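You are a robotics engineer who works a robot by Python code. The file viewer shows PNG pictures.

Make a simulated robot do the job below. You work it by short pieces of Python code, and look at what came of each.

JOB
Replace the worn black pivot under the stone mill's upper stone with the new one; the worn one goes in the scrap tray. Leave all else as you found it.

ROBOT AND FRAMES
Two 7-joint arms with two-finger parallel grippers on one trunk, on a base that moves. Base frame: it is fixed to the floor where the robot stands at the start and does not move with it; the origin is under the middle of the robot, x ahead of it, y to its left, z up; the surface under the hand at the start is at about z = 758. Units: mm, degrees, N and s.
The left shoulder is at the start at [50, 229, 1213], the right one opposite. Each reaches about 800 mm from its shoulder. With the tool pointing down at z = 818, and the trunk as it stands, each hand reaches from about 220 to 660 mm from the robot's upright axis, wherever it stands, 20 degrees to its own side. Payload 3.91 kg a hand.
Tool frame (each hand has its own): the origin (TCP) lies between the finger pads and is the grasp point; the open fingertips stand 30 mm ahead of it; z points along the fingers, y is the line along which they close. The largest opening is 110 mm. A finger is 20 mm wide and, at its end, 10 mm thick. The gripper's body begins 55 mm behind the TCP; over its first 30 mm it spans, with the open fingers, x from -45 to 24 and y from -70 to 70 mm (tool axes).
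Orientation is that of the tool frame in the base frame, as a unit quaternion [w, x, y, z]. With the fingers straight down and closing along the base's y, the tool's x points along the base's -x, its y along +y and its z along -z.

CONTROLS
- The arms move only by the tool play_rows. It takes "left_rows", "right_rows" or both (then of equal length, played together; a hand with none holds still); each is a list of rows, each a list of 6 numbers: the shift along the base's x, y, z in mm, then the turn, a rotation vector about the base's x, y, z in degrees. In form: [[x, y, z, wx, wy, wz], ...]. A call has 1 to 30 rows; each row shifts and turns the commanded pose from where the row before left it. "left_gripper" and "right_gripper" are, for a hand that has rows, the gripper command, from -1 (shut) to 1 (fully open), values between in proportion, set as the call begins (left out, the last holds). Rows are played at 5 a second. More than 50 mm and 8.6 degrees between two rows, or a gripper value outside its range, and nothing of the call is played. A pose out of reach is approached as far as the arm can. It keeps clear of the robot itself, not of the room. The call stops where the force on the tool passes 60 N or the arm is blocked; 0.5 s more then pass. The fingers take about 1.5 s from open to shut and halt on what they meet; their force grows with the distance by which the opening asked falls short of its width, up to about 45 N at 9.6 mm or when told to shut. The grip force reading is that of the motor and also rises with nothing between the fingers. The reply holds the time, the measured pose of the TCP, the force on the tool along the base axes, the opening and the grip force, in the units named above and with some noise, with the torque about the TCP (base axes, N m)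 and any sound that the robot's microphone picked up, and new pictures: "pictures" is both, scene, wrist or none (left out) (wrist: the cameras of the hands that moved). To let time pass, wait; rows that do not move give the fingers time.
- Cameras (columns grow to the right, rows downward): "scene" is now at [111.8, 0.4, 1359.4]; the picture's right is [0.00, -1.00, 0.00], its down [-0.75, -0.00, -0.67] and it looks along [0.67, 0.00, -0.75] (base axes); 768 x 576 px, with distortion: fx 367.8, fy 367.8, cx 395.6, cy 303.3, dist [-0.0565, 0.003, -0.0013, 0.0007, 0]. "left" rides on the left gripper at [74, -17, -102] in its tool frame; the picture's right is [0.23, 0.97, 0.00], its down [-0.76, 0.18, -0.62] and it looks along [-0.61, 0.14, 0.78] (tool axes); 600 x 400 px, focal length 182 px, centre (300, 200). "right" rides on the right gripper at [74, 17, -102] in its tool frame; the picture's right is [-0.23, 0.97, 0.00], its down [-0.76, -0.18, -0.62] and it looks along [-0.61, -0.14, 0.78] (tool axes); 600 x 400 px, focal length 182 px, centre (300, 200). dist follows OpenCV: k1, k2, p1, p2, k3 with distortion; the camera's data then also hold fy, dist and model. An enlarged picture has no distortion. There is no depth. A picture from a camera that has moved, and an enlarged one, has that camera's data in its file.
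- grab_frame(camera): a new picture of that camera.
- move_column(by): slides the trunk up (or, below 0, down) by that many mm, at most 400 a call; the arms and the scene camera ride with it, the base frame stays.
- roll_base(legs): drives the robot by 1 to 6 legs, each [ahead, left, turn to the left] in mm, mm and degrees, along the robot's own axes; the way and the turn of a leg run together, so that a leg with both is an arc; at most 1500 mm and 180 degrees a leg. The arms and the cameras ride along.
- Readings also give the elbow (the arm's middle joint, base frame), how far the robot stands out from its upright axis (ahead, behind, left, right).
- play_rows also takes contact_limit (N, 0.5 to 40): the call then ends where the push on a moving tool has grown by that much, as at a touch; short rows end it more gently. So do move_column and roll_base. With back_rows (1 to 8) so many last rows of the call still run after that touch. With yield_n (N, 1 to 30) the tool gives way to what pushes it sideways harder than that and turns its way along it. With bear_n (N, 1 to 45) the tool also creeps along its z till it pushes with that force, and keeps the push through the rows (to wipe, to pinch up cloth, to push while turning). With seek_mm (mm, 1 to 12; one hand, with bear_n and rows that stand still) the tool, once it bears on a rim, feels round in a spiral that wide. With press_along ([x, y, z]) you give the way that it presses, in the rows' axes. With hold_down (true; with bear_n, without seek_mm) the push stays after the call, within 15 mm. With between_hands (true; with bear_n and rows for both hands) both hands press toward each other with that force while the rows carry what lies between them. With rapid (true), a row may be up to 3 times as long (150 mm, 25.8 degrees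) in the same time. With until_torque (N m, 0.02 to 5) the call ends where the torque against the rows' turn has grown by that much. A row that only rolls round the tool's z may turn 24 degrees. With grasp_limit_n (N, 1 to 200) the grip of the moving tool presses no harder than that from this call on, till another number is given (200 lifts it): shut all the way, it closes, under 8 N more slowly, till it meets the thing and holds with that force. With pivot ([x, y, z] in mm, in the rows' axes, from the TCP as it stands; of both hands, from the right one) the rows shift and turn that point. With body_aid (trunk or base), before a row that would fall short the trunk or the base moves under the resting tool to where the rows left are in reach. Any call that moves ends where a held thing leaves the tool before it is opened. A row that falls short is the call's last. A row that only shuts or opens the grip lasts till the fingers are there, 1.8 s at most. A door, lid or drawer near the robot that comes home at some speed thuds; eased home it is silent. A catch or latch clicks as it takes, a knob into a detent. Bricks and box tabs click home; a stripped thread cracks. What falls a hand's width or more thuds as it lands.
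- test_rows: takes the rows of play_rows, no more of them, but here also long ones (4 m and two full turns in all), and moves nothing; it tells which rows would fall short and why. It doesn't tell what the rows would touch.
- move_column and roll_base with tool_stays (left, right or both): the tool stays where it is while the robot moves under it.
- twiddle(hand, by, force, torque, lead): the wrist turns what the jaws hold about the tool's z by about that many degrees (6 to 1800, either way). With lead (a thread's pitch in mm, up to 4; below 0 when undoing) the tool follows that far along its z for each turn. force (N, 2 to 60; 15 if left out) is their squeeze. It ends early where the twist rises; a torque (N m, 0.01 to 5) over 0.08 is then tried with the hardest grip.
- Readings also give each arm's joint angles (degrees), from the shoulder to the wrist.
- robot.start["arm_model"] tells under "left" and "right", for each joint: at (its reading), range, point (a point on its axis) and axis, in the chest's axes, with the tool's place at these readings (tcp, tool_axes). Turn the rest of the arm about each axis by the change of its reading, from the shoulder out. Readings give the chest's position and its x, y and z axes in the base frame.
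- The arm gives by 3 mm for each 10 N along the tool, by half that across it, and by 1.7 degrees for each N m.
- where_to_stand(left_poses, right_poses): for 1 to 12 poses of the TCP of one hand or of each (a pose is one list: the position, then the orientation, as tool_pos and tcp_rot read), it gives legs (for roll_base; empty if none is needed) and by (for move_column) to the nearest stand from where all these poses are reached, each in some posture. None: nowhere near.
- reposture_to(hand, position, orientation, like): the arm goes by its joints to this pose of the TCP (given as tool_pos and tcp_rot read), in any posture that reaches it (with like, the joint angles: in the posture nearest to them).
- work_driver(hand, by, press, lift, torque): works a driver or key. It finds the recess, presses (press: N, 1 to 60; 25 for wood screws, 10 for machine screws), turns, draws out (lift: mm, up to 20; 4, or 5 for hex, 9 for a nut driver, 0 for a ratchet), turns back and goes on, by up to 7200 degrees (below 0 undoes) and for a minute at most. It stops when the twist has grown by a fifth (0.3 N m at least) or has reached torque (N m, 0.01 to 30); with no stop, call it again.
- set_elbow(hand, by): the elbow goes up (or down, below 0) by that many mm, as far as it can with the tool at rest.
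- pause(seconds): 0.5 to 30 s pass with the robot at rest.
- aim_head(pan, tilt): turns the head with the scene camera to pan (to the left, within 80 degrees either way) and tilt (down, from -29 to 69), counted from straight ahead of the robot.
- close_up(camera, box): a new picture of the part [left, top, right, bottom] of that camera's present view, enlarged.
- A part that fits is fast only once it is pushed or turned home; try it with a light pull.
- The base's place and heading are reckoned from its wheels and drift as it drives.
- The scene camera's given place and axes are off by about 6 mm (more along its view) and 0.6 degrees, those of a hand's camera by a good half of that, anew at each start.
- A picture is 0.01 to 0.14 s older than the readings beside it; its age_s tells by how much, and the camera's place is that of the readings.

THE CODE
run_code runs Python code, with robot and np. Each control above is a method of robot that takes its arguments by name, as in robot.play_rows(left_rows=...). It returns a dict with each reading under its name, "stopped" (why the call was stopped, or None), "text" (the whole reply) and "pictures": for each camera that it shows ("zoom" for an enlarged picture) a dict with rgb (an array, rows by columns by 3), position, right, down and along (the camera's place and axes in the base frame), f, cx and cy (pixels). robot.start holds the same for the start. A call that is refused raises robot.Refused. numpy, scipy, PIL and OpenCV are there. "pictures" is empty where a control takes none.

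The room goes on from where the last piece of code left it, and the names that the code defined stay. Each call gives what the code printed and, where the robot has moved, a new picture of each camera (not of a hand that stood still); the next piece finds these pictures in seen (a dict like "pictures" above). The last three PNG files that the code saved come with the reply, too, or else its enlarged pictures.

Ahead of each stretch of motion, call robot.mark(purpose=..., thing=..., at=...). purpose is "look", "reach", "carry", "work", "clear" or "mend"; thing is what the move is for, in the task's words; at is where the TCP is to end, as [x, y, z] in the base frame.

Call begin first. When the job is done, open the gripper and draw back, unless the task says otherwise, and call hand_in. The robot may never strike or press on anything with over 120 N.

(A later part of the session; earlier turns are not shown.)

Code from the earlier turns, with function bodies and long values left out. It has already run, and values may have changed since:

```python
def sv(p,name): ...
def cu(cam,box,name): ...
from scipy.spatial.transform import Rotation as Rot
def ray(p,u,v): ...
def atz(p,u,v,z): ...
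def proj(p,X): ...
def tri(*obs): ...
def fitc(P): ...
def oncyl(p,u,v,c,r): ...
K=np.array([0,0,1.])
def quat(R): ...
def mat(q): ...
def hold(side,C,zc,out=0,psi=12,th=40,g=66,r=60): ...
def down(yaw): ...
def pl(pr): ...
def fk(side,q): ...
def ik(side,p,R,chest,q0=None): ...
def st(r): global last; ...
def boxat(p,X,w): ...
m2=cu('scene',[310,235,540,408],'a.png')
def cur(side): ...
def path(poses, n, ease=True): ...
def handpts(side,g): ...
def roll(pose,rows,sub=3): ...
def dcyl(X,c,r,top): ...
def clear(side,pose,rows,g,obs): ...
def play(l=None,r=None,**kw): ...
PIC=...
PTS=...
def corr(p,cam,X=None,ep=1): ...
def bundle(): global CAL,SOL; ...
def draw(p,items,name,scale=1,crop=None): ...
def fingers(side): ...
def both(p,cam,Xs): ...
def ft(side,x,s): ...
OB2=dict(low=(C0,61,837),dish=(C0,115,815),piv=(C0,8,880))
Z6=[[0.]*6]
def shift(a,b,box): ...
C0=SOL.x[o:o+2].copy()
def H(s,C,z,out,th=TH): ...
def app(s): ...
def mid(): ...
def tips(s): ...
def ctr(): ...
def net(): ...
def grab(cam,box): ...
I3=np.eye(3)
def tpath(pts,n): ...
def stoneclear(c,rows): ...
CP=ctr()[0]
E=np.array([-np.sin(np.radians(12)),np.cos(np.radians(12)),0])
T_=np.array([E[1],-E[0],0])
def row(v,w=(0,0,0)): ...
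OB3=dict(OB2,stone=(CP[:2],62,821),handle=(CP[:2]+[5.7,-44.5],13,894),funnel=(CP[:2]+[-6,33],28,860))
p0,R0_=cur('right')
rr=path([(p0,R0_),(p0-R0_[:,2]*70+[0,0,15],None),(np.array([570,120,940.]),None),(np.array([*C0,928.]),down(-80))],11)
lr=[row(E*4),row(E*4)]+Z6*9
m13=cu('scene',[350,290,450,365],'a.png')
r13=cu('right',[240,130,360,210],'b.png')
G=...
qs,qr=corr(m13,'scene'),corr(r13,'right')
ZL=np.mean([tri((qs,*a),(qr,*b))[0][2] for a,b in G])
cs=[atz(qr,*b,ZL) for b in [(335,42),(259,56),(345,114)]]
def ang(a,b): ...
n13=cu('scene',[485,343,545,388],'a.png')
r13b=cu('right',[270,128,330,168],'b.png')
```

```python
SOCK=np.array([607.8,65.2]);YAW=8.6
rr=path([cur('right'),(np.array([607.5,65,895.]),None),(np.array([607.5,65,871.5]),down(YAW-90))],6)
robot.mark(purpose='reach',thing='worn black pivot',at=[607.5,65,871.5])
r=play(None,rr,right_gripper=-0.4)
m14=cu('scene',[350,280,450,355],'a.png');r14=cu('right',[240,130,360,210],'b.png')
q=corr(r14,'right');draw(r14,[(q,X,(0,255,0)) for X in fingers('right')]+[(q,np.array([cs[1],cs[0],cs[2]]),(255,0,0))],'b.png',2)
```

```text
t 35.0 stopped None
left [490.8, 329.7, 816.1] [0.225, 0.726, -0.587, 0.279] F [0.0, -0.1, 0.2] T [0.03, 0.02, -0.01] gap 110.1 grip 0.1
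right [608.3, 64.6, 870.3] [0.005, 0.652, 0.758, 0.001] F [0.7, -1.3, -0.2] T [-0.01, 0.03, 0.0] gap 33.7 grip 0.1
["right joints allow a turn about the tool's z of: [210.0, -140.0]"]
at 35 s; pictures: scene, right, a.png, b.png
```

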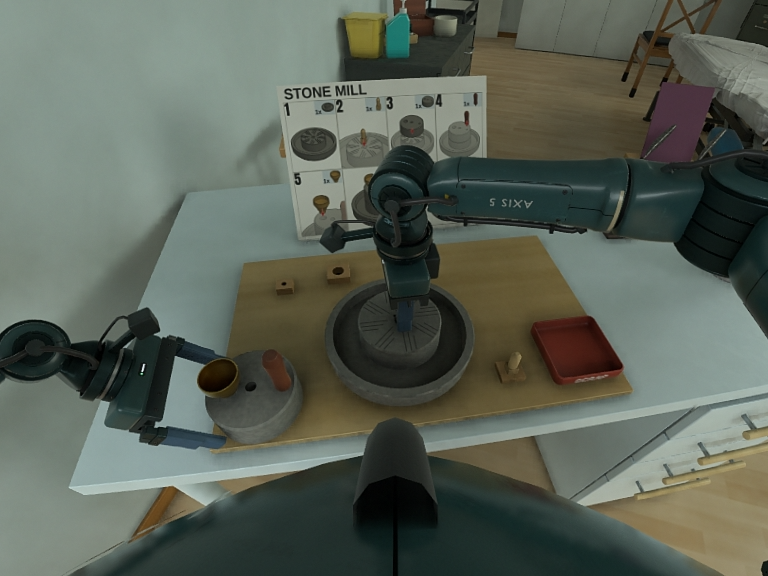

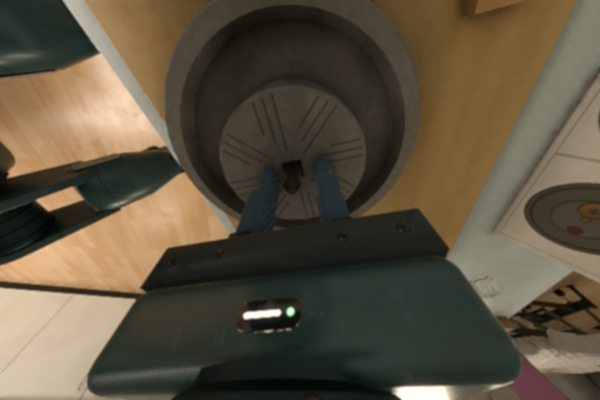

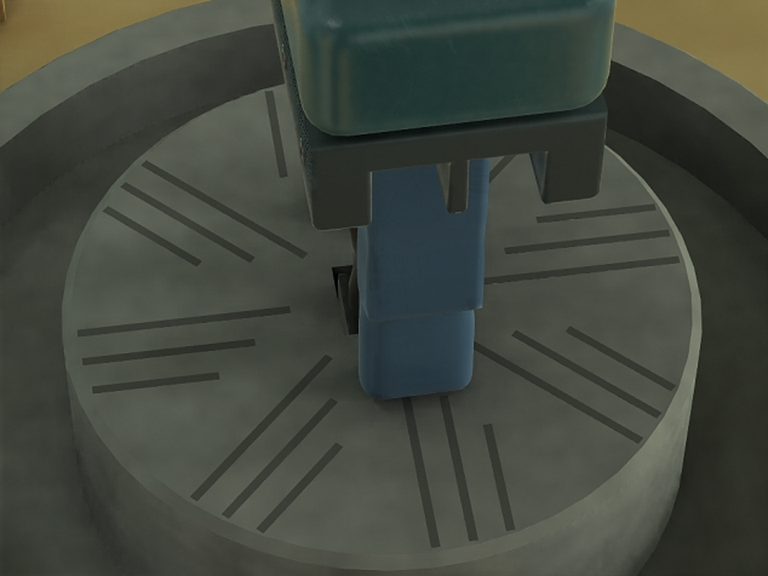

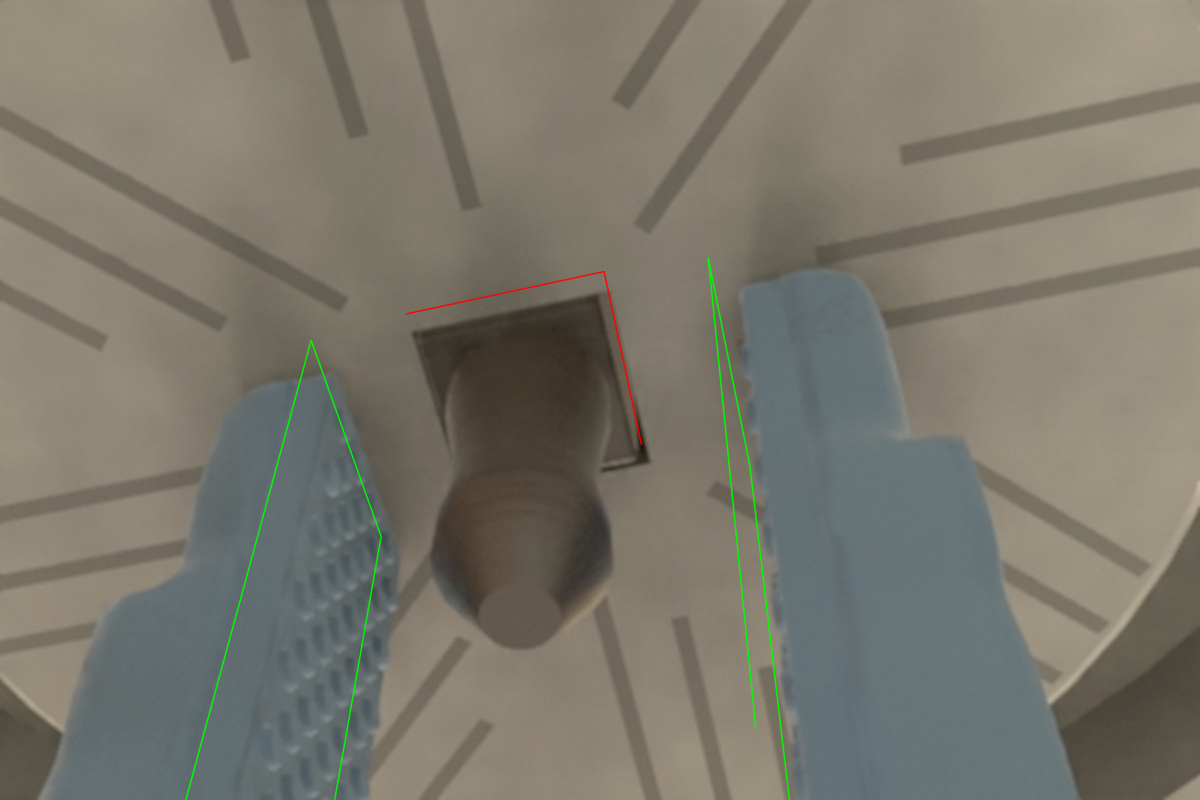

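```python
g=robot.grab_frame(camera='right');print(g.keys());print(g['text'])
def toolcam(p,side):
    # picture's camera in the tool frame (corrected), and tool pose implied by the camera data
    s0=robot.start;P0=s0['pictures'][side];R_=mat(s0[side+'_tcp_rot']);t_=np.array(s0[side+'_tool_pos'])
    B=R_.T@np.c_[P0['right'],P0['down'],P0['along']];c=R_.T@(np.array(P0['position'])-t_)
    q=dict(p);q.update(position=c,right=B[:,0],down=B[:,1],along=B[:,2])
    Rw=Rot.from_matrix(np.c_[p['right'],p['down'],p['along']]@B.T).as_matrix()
    return corr(q,side),np.array(p['position'])-Rw@c,Rw
for p in (r13,r14,g['pictures']['right'],seen['right']):
    q,tp,tR=toolcam(p,'right');print(tp,np.round(quat(tR),4).tolist())
q,tp,tR=toolcam(r14,'right')
print([atz(q,u/2,v/2,29.5) for u,v in [(335,376),(741,287)]])
c3=[atz(q,u/2,v/2,tp[2]-ZL) for u,v in [(600,293),(412,331),(650,462)]];print(c3,(c3[1]+c3[2])/2)
print(atz(q,519/2,617/2,tp[2]-868.5))
```

```text
dict_keys(['stopped', 'text', 'taken', 'pictures'])
taken
[602.9   69.02 927.63] [-0.0071, 0.6383, 0.7697, 0.0038]
[608.97  64.81 869.05] [0.0036, 0.6526, 0.7577, 0.0014]
[608.97  64.81 869.05] [0.0036, 0.6526, 0.7577, 0.0014]
[608.97  64.81 869.05] [0.0036, 0.6526, 0.7577, 0.0014]
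[array([  5.7 , -16.72,  29.5 ]), array([ 6.3, 18.4, 29.5])]
[array([ 7.25,  6.72, 31.71]), array([ 7.29, -9.64, 31.71]), array([-9.74,  7.52, 31.71])] [-1.22 -1.06 31.71]
[-2.07 -1.48  0.55]
at 35 s; pictures: none, as the robot has not moved
```

```python
print(atz(corr(m14,'scene'),416,393,841)+T_*26)
robot.mark(purpose='reach',thing='worn black pivot',at=[606.6,65,870.5])
r=play(None,[row(-1.8*T_+0.8*E+0.5*K)]+Z6*4,right_gripper=-1,grasp_limit_n=30)
r15=cu('right',[240,130,360,210],'b.png');draw(r15,[],'b.png',2);GW=cur('right');print(toolcam(r15,'right')[1])
```

```text
[606.62  64.46 841.  ]
t 36.1 stopped None
left [490.8, 329.7, 816.1] [0.225, 0.726, -0.587, 0.279] F [0.7, 0.2, 0.0] T [0.02, 0.01, -0.01] gap 110.1 grip 0.2
right [606.2, 65.0, 871.3] [0.005, 0.652, 0.758, 0.001] F [0.9, -0.2, -0.9] T [0.0, -0.01, -0.02] gap 12.8 grip 18.7
["right joints allow a turn about the tool's z of: [200.0, -140.0]"]
[605.71  67.04 871.13]
at 36 s; pictures: scene, right, b.png
```

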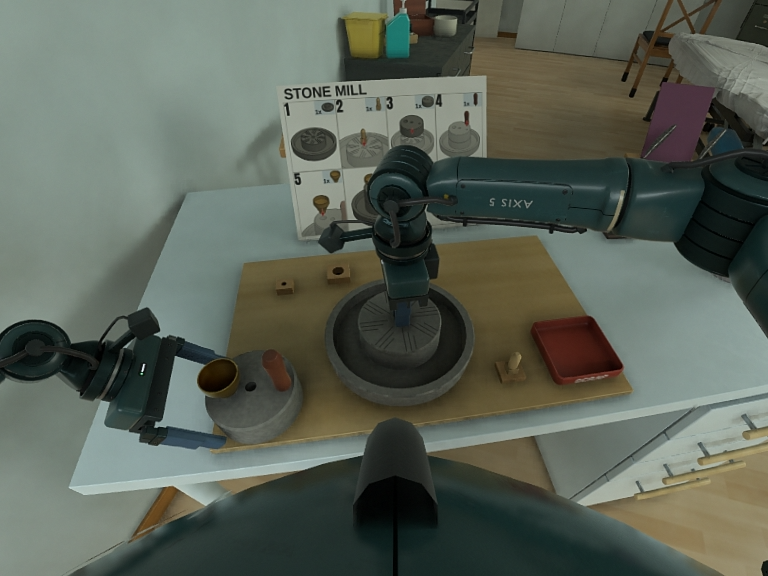

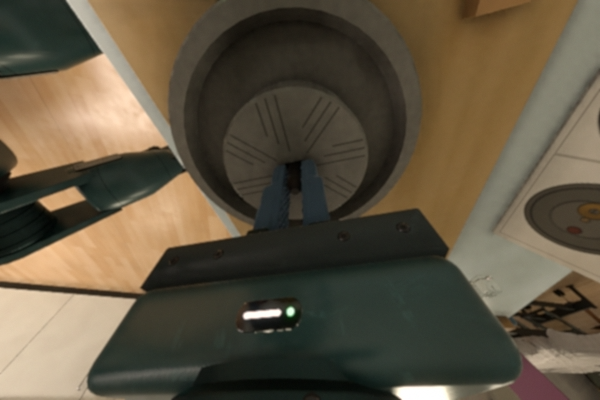

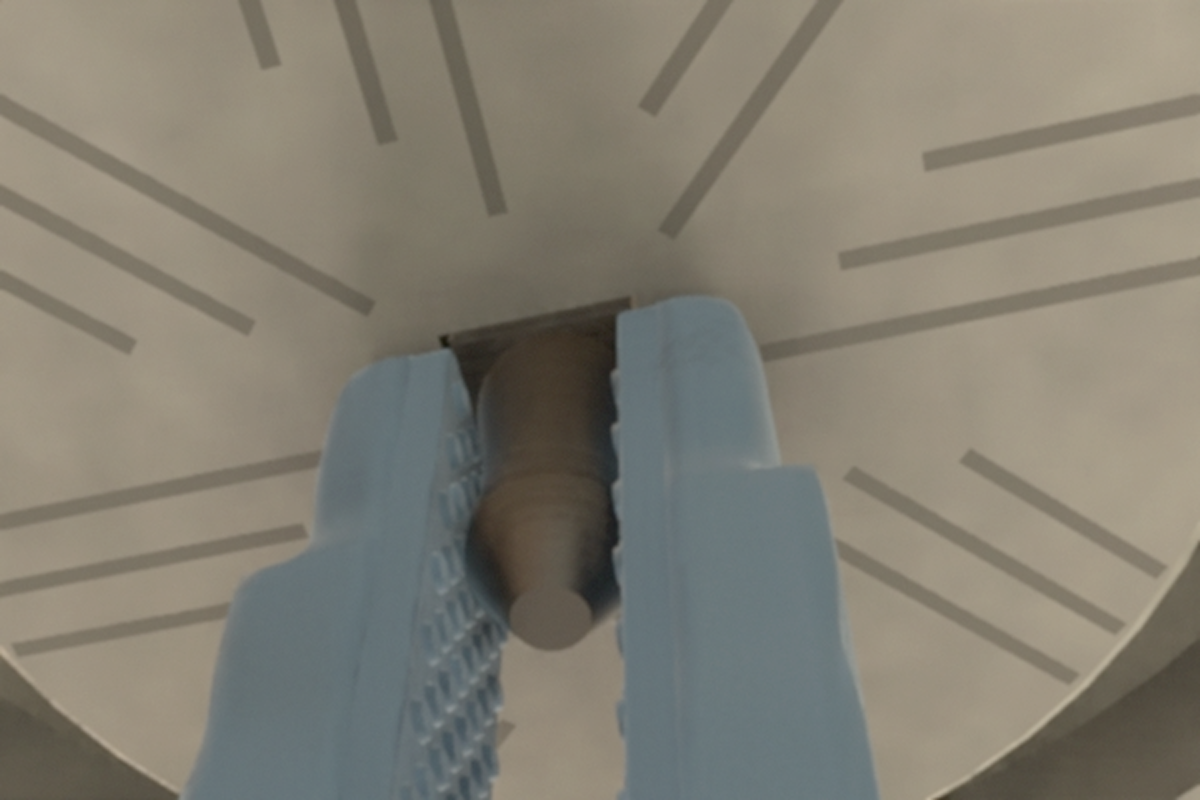

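```python
robot.mark(purpose='carry',thing='worn black pivot',at=[606.2,65,911])
r=play(None,[row(K*z) for z in (3,6,9,11,11)])
r16=cu('right',[240,120,360,200],'b.png');draw(r16,[],'b.png',2);GW2=cur('right');print(toolcam(r16,'right')[1])
m16=cu('scene',[350,280,450,355],'a.png');t16=cu('scene',[490,300,640,412],'c.png')
```

```text
t 37.6 stopped None
left [490.9, 329.7, 816.1] [0.225, 0.726, -0.587, 0.279] F [0.2, 0.1, 0.0] T [-0.01, 0.03, 0.01] gap 110.1 grip 0.1
right [605.8, 66.3, 911.5] [0.005, 0.652, 0.758, 0.002] F [-0.1, -0.1, 1.2] T [0.01, 0.01, -0.03] gap 12.6 grip 26.3
["right joints allow a turn about the tool's z of: [190.0, -140.0]"]
[606.52  67.72 911.44]
at 38 s; pictures: scene, right, b.png, a.png, c.png
```

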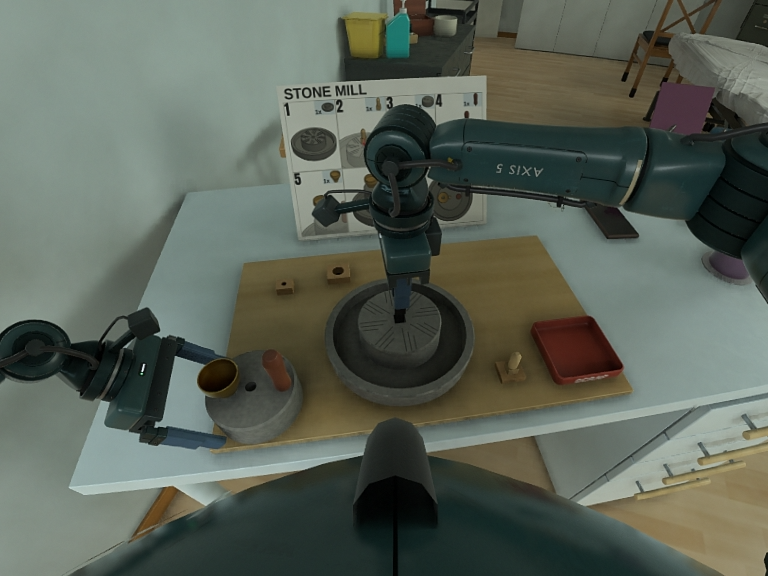

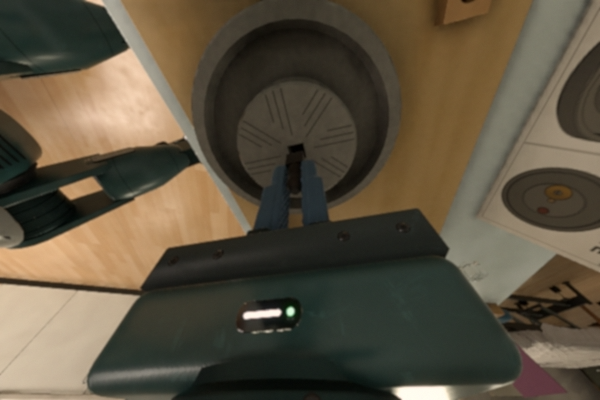

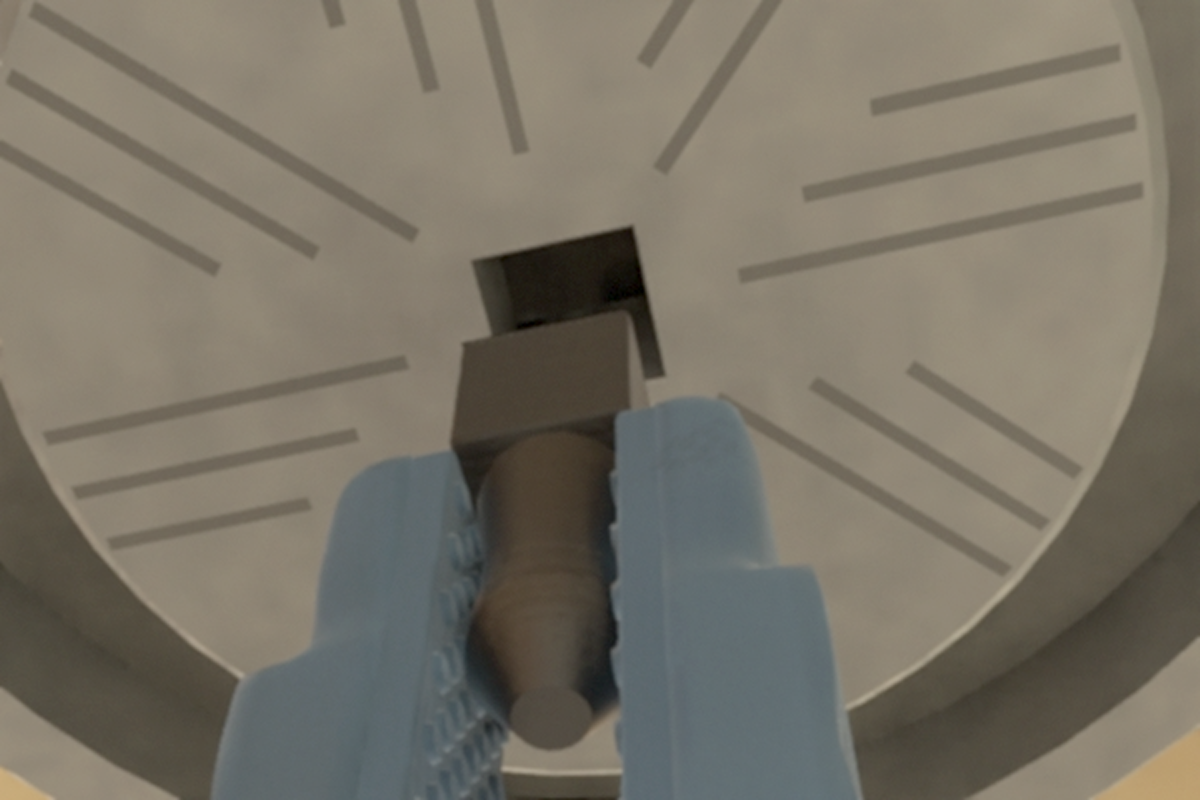

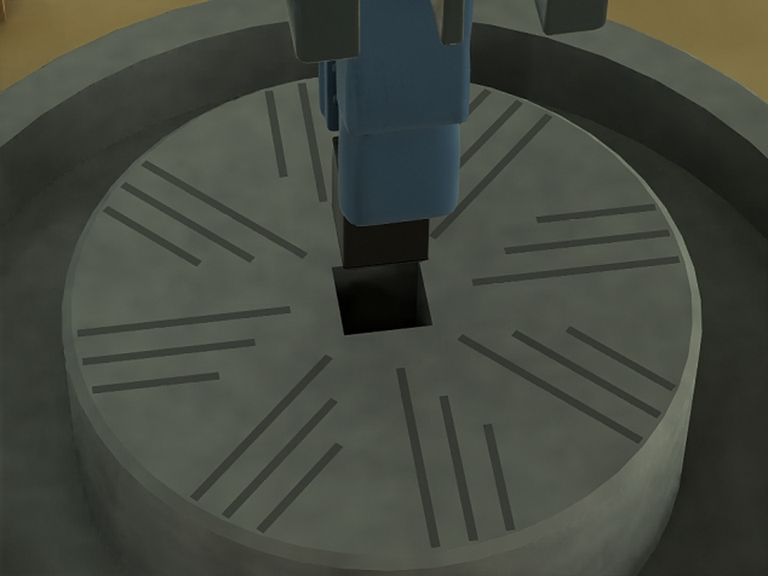

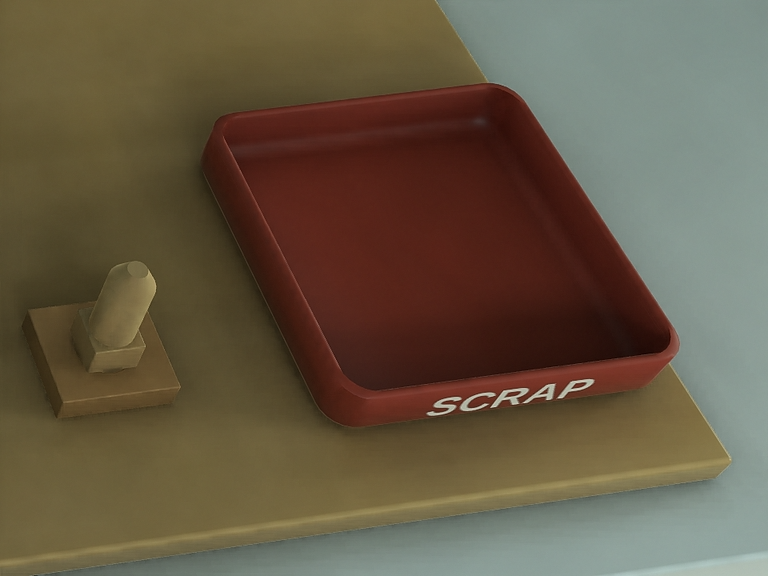

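```python
qs,qr=corr(m16,'scene'),corr(r16,'right')
B=tri((qs,343,267),(qr,231.5,171));print('bottom corner',B)
print('socket',tri((qs,345,335),(qr,236.5,130.5)),tri((qs,332,267),(qr,317,113)),tri((qs,418,260),(qr,332.5,188)))
cs4=np.array([atz(qs,u,v,ZL) for u,v in [(332,267),(345,335),(433,325),(418,260)]]);print(cs4,cs4.mean(0))
q=corr(t16,'scene');tr=np.array([atz(q,u,v,790) for u,v in [(215,118),(510,82),(682,352),(355,402)]]);print(tr,tr.mean(0))
q=corr(n13,'scene')
print('tip',atz(q,413.5,137,821.5))
c=[atz(q,u,v,789.5) for u,v in [(307,349),(434,334),(263,238)]];print(c,(c[1]+c[2])/2,ang(c[1],c[0]),ang(c[0],c[2]),np.linalg.norm(c[0]-c[1]),np.linalg.norm(c[0]-c[2]))
```

```text
bottom corner (array([598.83,  72.1 , 857.52]), [1.0, 1.0])
socket (array([598.81,  71.76, 837.1 ]), [1.0, 1.0]) (array([615.68,  74.41, 837.41]), [1.0, 1.0]) (array([618.  ,  57.47, 837.05]), [1.1, 1.1])
[[615.02  75.29 837.35]
 [597.97  72.61 837.35]
 [600.51  55.64 837.35]
 [616.89  58.38 837.35]] [607.6   65.48 837.35]
[[ 638.04 -155.42  790.  ]
 [ 654.22 -259.85  790.  ]
 [ 548.24 -274.24  790.  ]
 [ 530.7  -170.55  790.  ]] [ 592.8  -215.01  790.  ]
tip [ 556.01 -104.02  821.5 ]
[array([547.53, -97.52, 789.5 ]), array([ 549.65, -112.97,  789.5 ]), array([562.91, -95.3 , 789.5 ])] [ 556.28 -104.14  789.5 ] 97.82203953878768 8.195248593261663 15.59931917201962 15.536759476157378
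at 38 s; pictures: none, as the robot has not moved
```

```python
p0,R0_=cur('right')
rr=tpath([p0,[600,-120,915],[592,-215,915],[592,-215,832]],11)
print(np.array([p for p,R in roll((p0,I3),rr,1)]))
robot.mark(purpose='carry',thing='worn black pivot',at=[592,-215,826])
r=play(None,rr)
if not r['stopped']:
    r=play(None,[row(-2*K)]*6,contact_limit=3)
t17=cu('scene',[490,300,640,412],'c.png');r17=cu('right',[180,30,450,210],'b.png')
```

```text
[[ 604.79   35.28  912.05]
 [ 603.37   -3.9   912.53]
 [ 601.62  -46.69  912.41]
 [ 599.67  -88.96  910.92]
 [ 597.68 -127.3   907.17]
 [ 595.83 -159.32  900.37]
 [ 594.27 -183.71  890.14]
 [ 593.12 -200.27  876.72]
 [ 592.41 -209.85  861.18]
 [ 592.08 -214.07  845.42]
 [ 592.   -215.    832.  ]]
t 40.2 stopped None
left [490.8, 329.7, 816.1] [0.225, 0.726, -0.587, 0.279] F [-0.7, 0.5, -0.2] T [0.05, 0.01, 0.02] gap 110.1 grip 0.0
right [590.3, -216.8, 831.5] [0.005, 0.652, 0.758, 0.002] F [-0.9, 0.1, 0.0] T [-0.01, -0.02, -0.02] gap 12.6 grip 25.8
["right joints allow a turn about the tool's z of: [220.0, -120.0]"]
t 41.5 stopped stopped in row 4 (right hand): the force on the tool changed by as much as was asked; the commanded pose now lies on the row's line, as far along as the tool got
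left [490.8, 329.7, 816.1] [0.225, 0.726, -0.587, 0.279] F [0.6, -0.5, 0.6] T [0.05, 0.01, -0.04] gap 110.1 grip 0.1
right [591.0, -215.9, 828.0] [0.005, 0.652, 0.758, 0.002] F [-0.2, -0.3, -0.2] T [-0.01, -0.02, -0.01] gap 12.6 grip 26.4
["right joints allow a turn about the tool's z of: [220.0, -120.0]", "stopped in row 4 (right hand): the force on the tool changed by as much as was asked; the commanded pose now lies on the row's line, as far along as the tool got"]
at 42 s; pictures: scene, right, c.png, b.png
```

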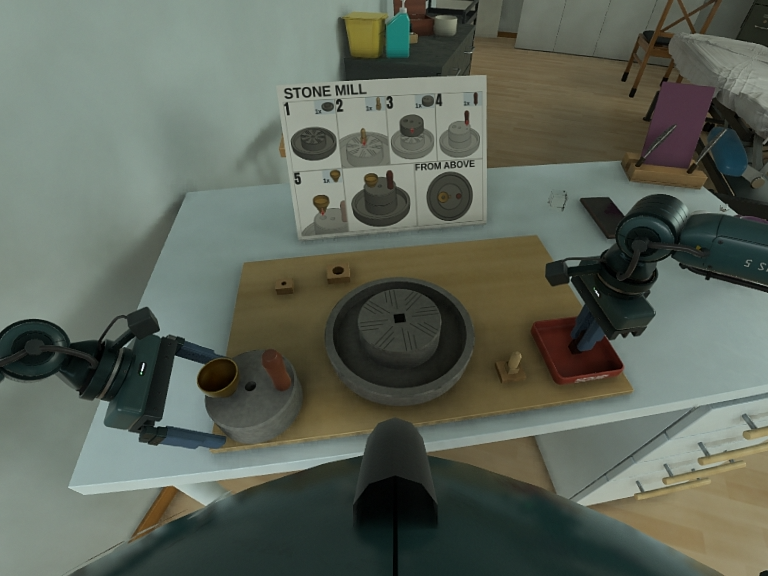

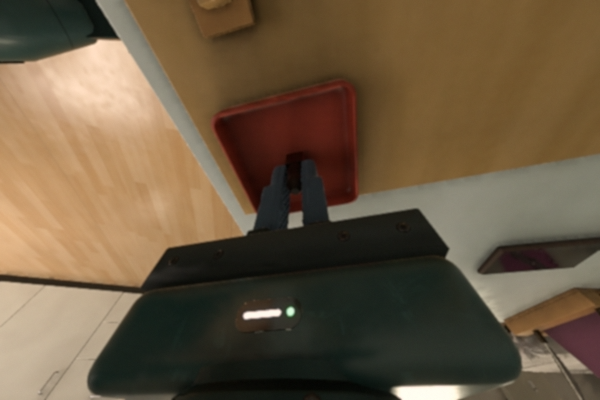

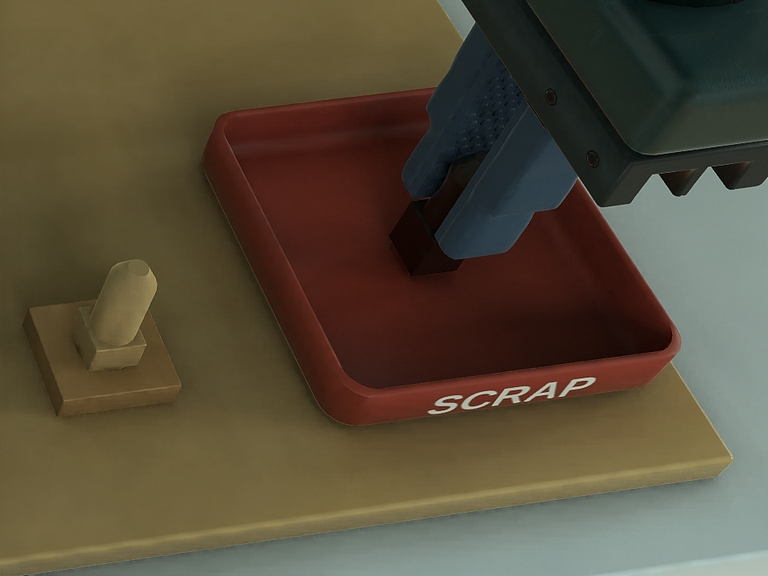

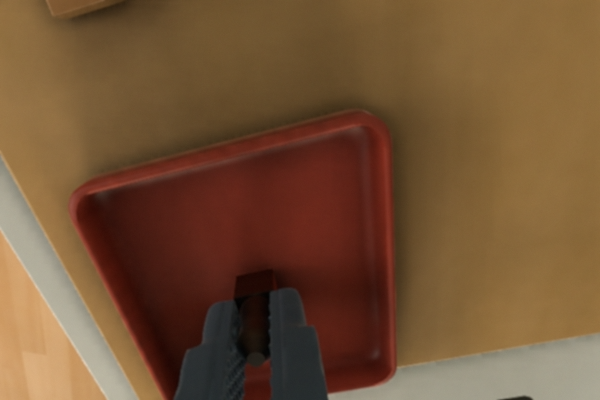

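```python
m17=grab('scene',[350,280,450,355])
p0,R0_=cur('right')
robot.mark(purpose='clear',thing='worn black pivot',at=[float(a) for a in p0])
r=play(None,Z6,right_gripper=-0.35)
NP=np.array([555.2,-104,824.5])
rr=tpath([p0,p0+[0,0,45],(p0+NP)/2+[0,0,65],NP+[0,0,60],NP],11)
print(clear('right',cur('right'),rr,36,dict(worn=((592,-216),8,825),new=((556,-104),8,822),dish=(SOCK,115,815))))
robot.mark(purpose='reach',thing='new pivot',at=[float(a) for a in NP])
r=play(None,rr)
t18=cu('scene',[490,300,640,412],'c.png');r18=cu('right',[240,130,360,210],'b.png');draw(r18,[],'b.png',2)
```

```text
t 42.0 stopped None
left [490.8, 329.7, 816.1] [0.225, 0.726, -0.587, 0.279] F [-0.2, 1.1, 0.3] T [0.01, -0.02, -0.01] gap 110.1 grip 0.0
right [590.9, -216.0, 827.9] [0.005, 0.652, 0.758, 0.001] F [-0.5, 0.5, -0.4] T [-0.01, 0.05, 0.03] gap 35.6 grip 0.0
["right joints allow a turn about the tool's z of: [220.0, -120.0]"]
{'worn': 7.6, 'new': 9.1, 'dish': 37.7}
t 44.6 stopped None
left [490.9, 329.8, 816.1] [0.225, 0.726, -0.587, 0.279] F [-0.6, 0.0, -1.0] T [0.0, 0.01, 0.0] gap 110.1 grip 0.0
right [555.4, -103.2, 824.5] [0.005, 0.652, 0.758, 0.001] F [0.8, -0.4, 0.4] T [-0.01, 0.01, 0.03] gap 35.6 grip 0.1
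["right joints allow a turn about the tool's z of: [200.0, -140.0]"]
at 45 s; pictures: scene, right, c.png, b.png
```

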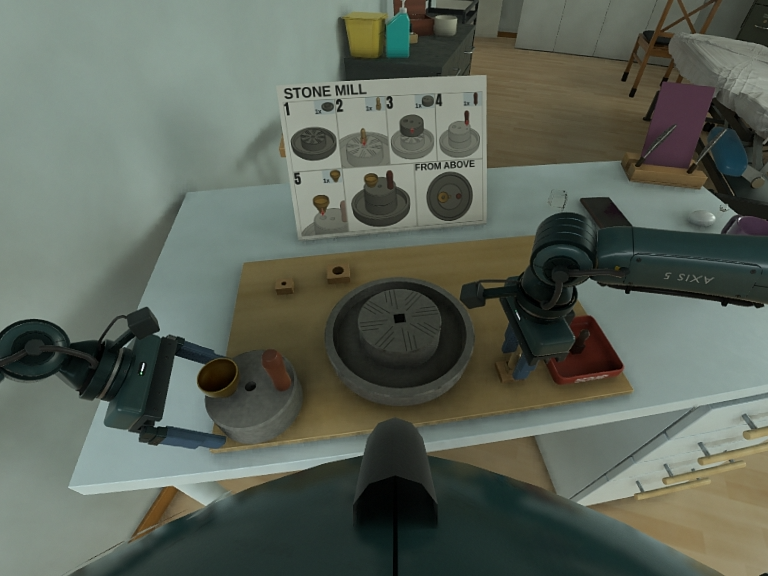

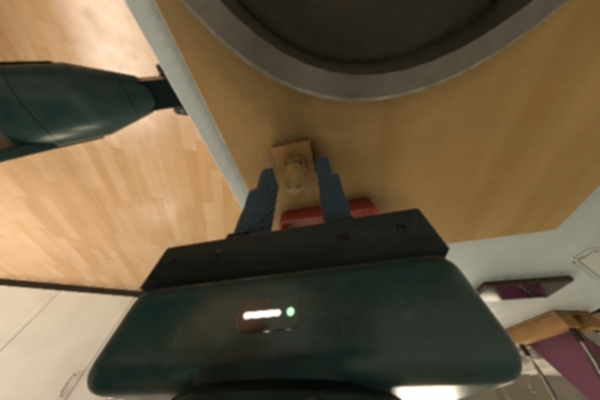

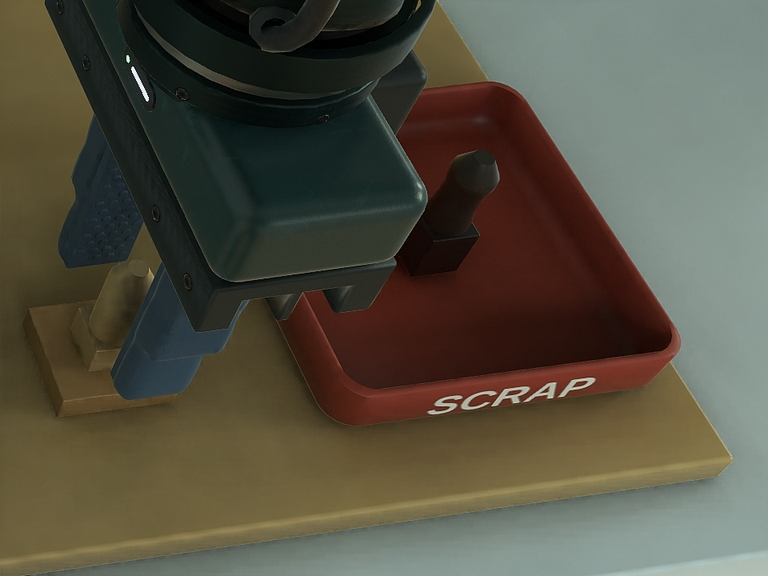

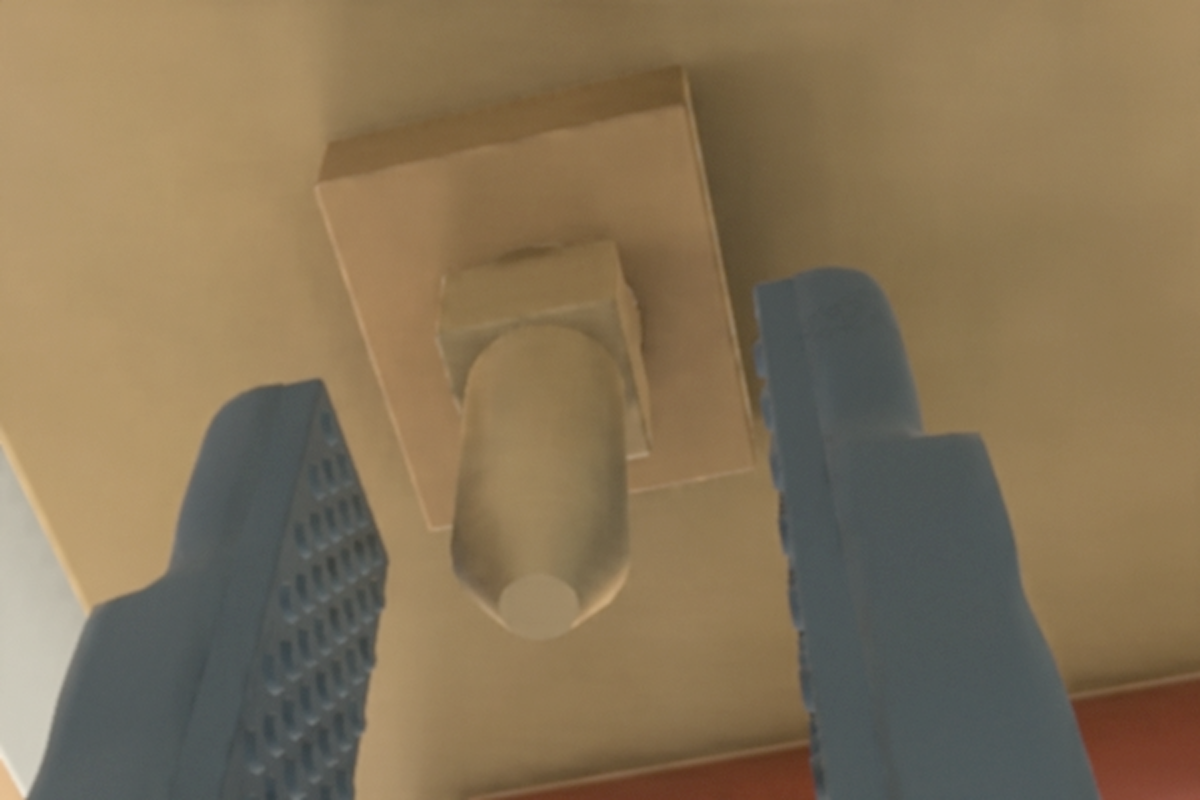

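```python
robot.mark(purpose='reach',thing='new pivot',at=[554.8,-102.8,824.5])
r=play(None,[row(-0.6*T_+0.7*E)]+Z6*5,right_gripper=-1,grasp_limit_n=30)
r19=grab('right',[240,120,360,200]);draw(r19,[],'a.png',2)
if 11<last['right_finger_gap']<16:
    p0,R0_=cur('right');OV=np.array([606.2,65.6,899.])
    rr=[row(K*z) for z in (3,6,9,12)]+path([(p0+30*K,I3),(np.array([p0[0],p0[1],915]),I3),(np.array([585,-10,915.]),I3),(OV+[0,0,12],I3),(OV,I3)],9)
    print(np.array([p for p,R in roll((p0,I3),rr,1)]))
    robot.mark(purpose='carry',thing='new pivot',at=[float(a) for a in OV])
    r=play(None,rr)
    r20=grab('right',[240,120,360,200]);draw(r20,[],'b.png',2);m20=cu('scene',[350,280,450,355],'c.png')
```

```text
t 46.7 stopped None
left [490.8, 329.7, 816.1] [0.225, 0.726, -0.587, 0.279] F [0.7, -0.1, 0.3] T [-0.02, -0.04, 0.0] gap 110.1 grip 0.0
right [554.3, -102.7, 825.2] [0.005, 0.653, 0.757, 0.001] F [-0.5, 0.5, -0.3] T [0.02, 0.02, 0.0] gap 12.8 grip 26.8
["right joints allow a turn about the tool's z of: [200.0, -140.0]"]
[[ 554.3  -102.7   828.2 ]
 [ 554.3  -102.7   834.2 ]
 [ 554.3  -102.7   843.2 ]
 [ 554.3  -102.7   855.2 ]
 [ 555.21  -99.93  870.78]
 [ 559.07  -88.09  887.11]
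 [ 566.51  -64.9   899.92]
 [ 576.61  -32.84  907.44]
 [ 587.32    1.91  909.99]
 [ 596.47   32.26  908.96]
 [ 602.61   53.12  905.93]
 [ 605.55   63.29  902.24]
 [ 606.2    65.6   899.  ]]
t 49.6 stopped None
left [490.9, 329.7, 816.1] [0.225, 0.726, -0.587, 0.279] F [0.0, -0.3, 0.7] T [0.0, -0.01, -0.01] gap 110.1 grip 0.1
right [606.6, 64.5, 899.1] [0.005, 0.653, 0.757, 0.001] F [-0.4, 0.4, 0.4] T [0.01, 0.01, 0.01] gap 12.8 grip 27.3
["right joints allow a turn about the tool's z of: [200.0, -140.0]"]
at 50 s; pictures: scene, right, a.png, b.png, c.png
```

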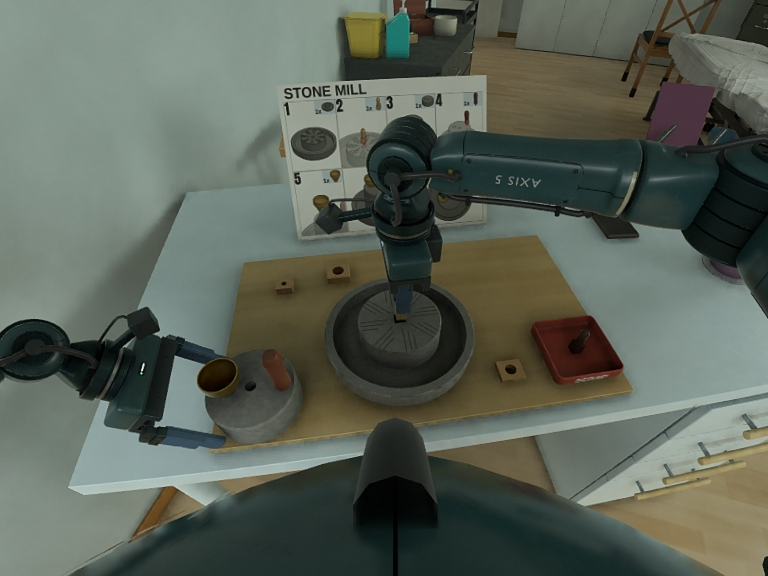

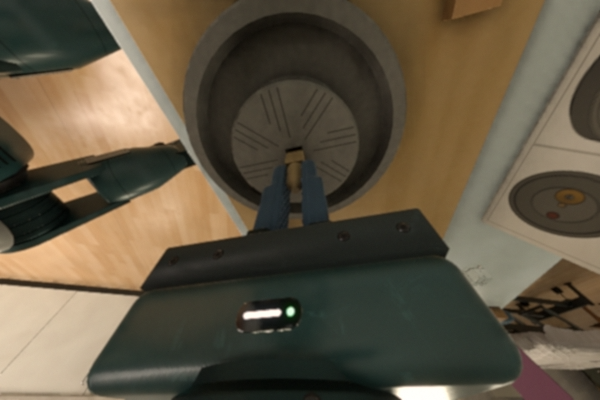

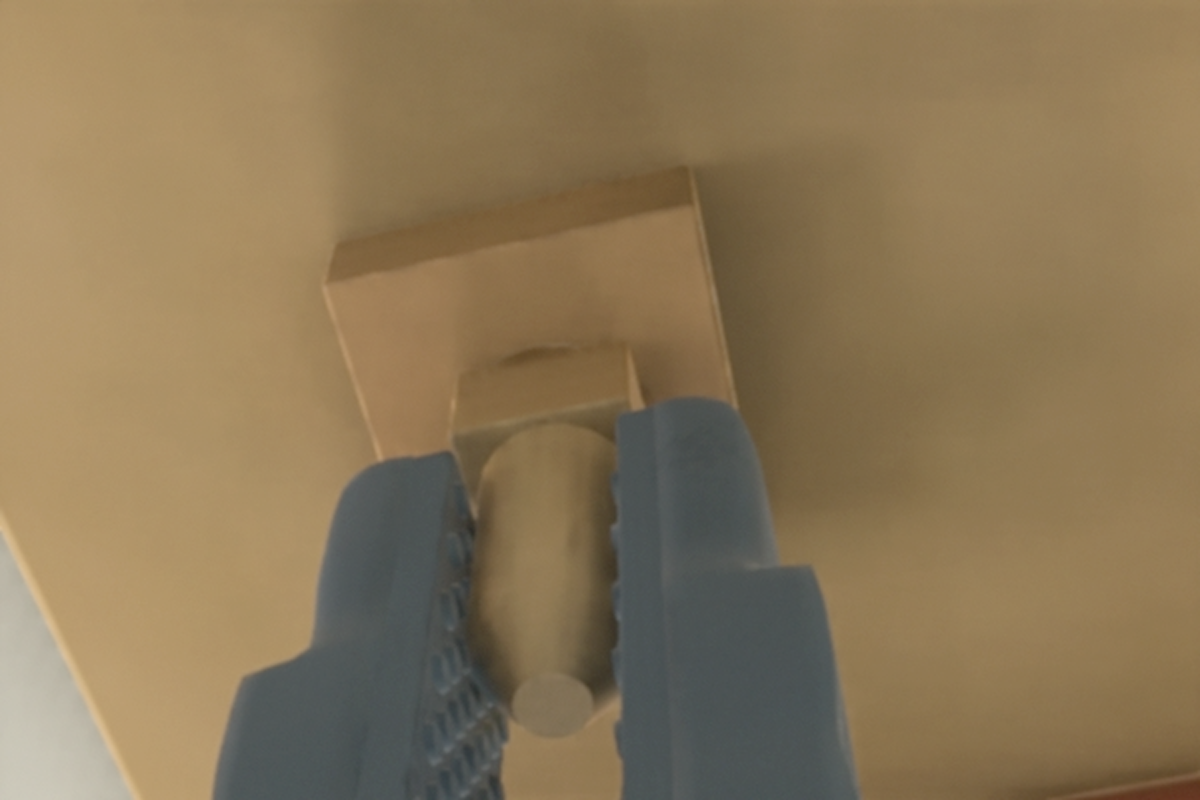

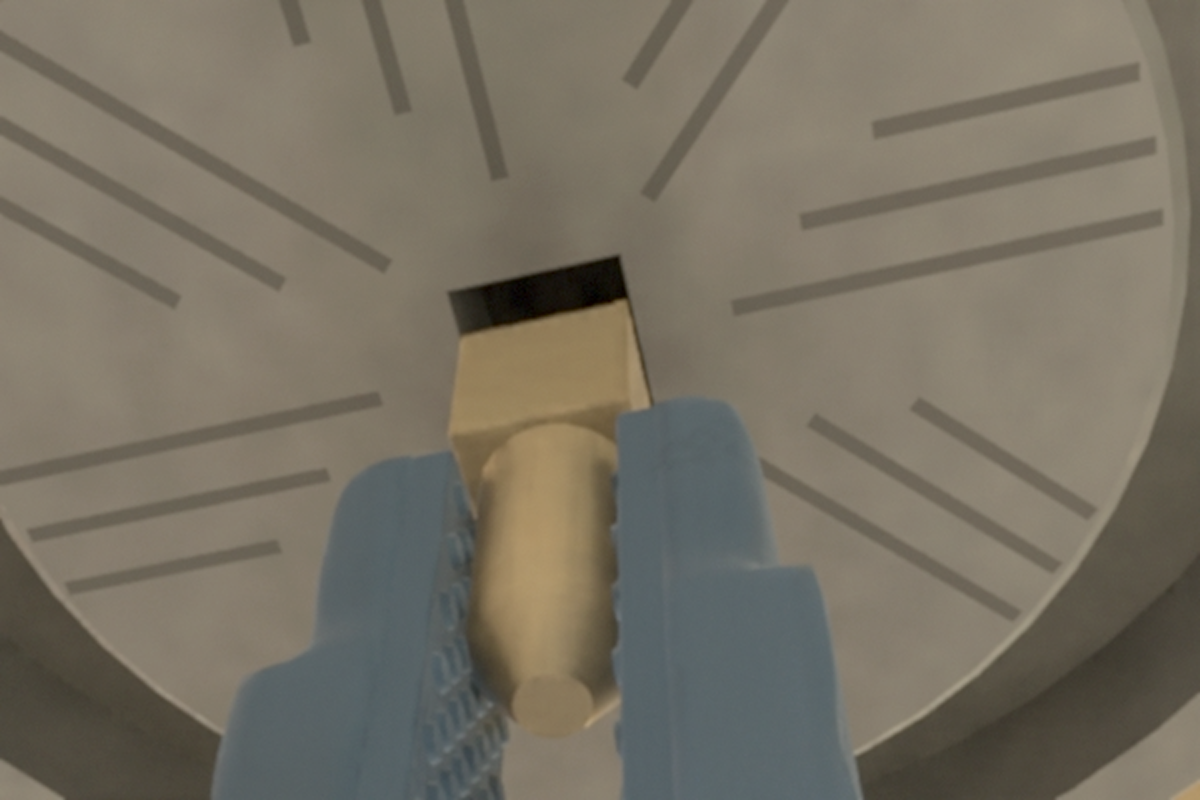

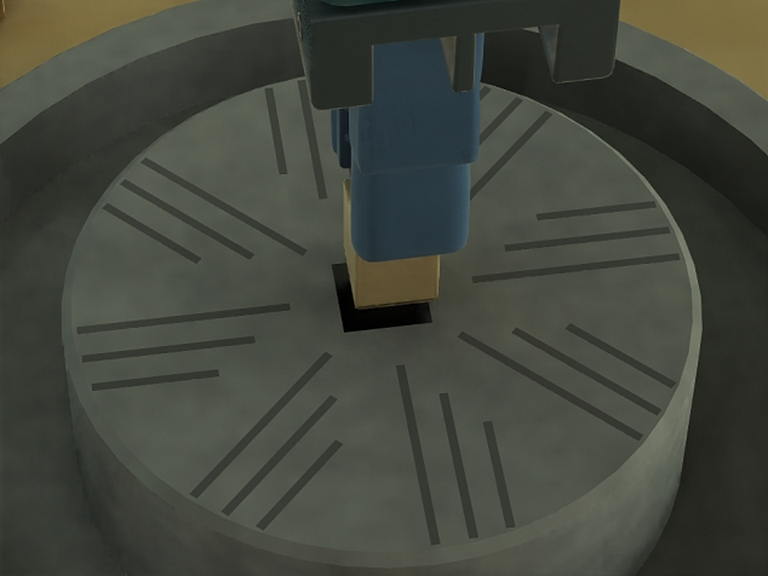

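```python
qs,qr=corr(m20,'scene'),corr(r20,'right')
for h in (5,6,7,8,9):
    a=[atz(qs,u,v,ZL+h) for u,v in [(355,308),(438,300)]];b=[atz(qs,u,v,ZL) for u,v in [(344,332),(432,322)]]
    c=[atz(qr,u/2,v/2,ZL+h) for u,v in [(461,335),(626,299)]];d=[atz(qr,u/2,v/2,ZL) for u,v in [(448,292),(620,255)]]
    ga=(np.linalg.norm(b[0]-b[1])-np.linalg.norm(a[0]-a[1]))/2;gc=(np.linalg.norm(d[0]-d[1])-np.linalg.norm(c[0]-c[1]))/2
    print(h,(np.mean(a,0)-np.mean(b,0)-ga*T_)[:2],(np.mean(c,0)-np.mean(d,0)+gc*E)[:2],round(ga,2),round(gc,2),ang(*a)-ang(*b),ang(*c)-ang(*d))
```

```text
5 [ 1.1 -1.7] [ 0.72 -1.85] 0.55 0.46 -1.1945429155485812 0.369574069523523
6 [ 0.27 -1.7 ] [ 0.77 -1.35] 0.57 0.51 -1.1945429155484106 0.3695740695235141
7 [-0.56 -1.69] [ 0.82 -0.86] 0.59 0.56 -1.194542915549036 0.36957406952345373
8 [-1.39 -1.68] [ 0.87 -0.37] 0.61 0.61 -1.1945429155488512 0.3695740695234946
9 [-2.23 -1.67] [0.92 0.12] 0.62 0.66 -1.1945429155486664 0.3695740695234946
at 50 s; pictures: none, as the robot has not moved
```

```python
robot.mark(purpose='carry',thing='new pivot',at=[605.8,66.2,873])
r=play(None,[row([-0.5,1.0,-1.6]),row([-0.3,0.7,-1.4])])
r21=grab('right',[240,120,360,200]);draw(r21,[],'b.png',2);m21=cu('scene',[370,295,430,340],'c.png')
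```

```text
t 50.3 stopped None
left [490.8, 329.8, 816.0] [0.225, 0.726, -0.587, 0.279] F [-0.3, 0.9, 0.1] T [0.0, 0.01, -0.02] gap 110.1 grip 0.1
right [605.7, 66.0, 895.6] [0.005, 0.653, 0.757, 0.001] F [0.4, 0.1, -0.9] T [-0.03, -0.01, -0.01] gap 12.8 grip 26.8
["right joints allow a turn about the tool's z of: [200.0, -140.0]"]
at 50 s; pictures: scene, right, b.png, c.png
```

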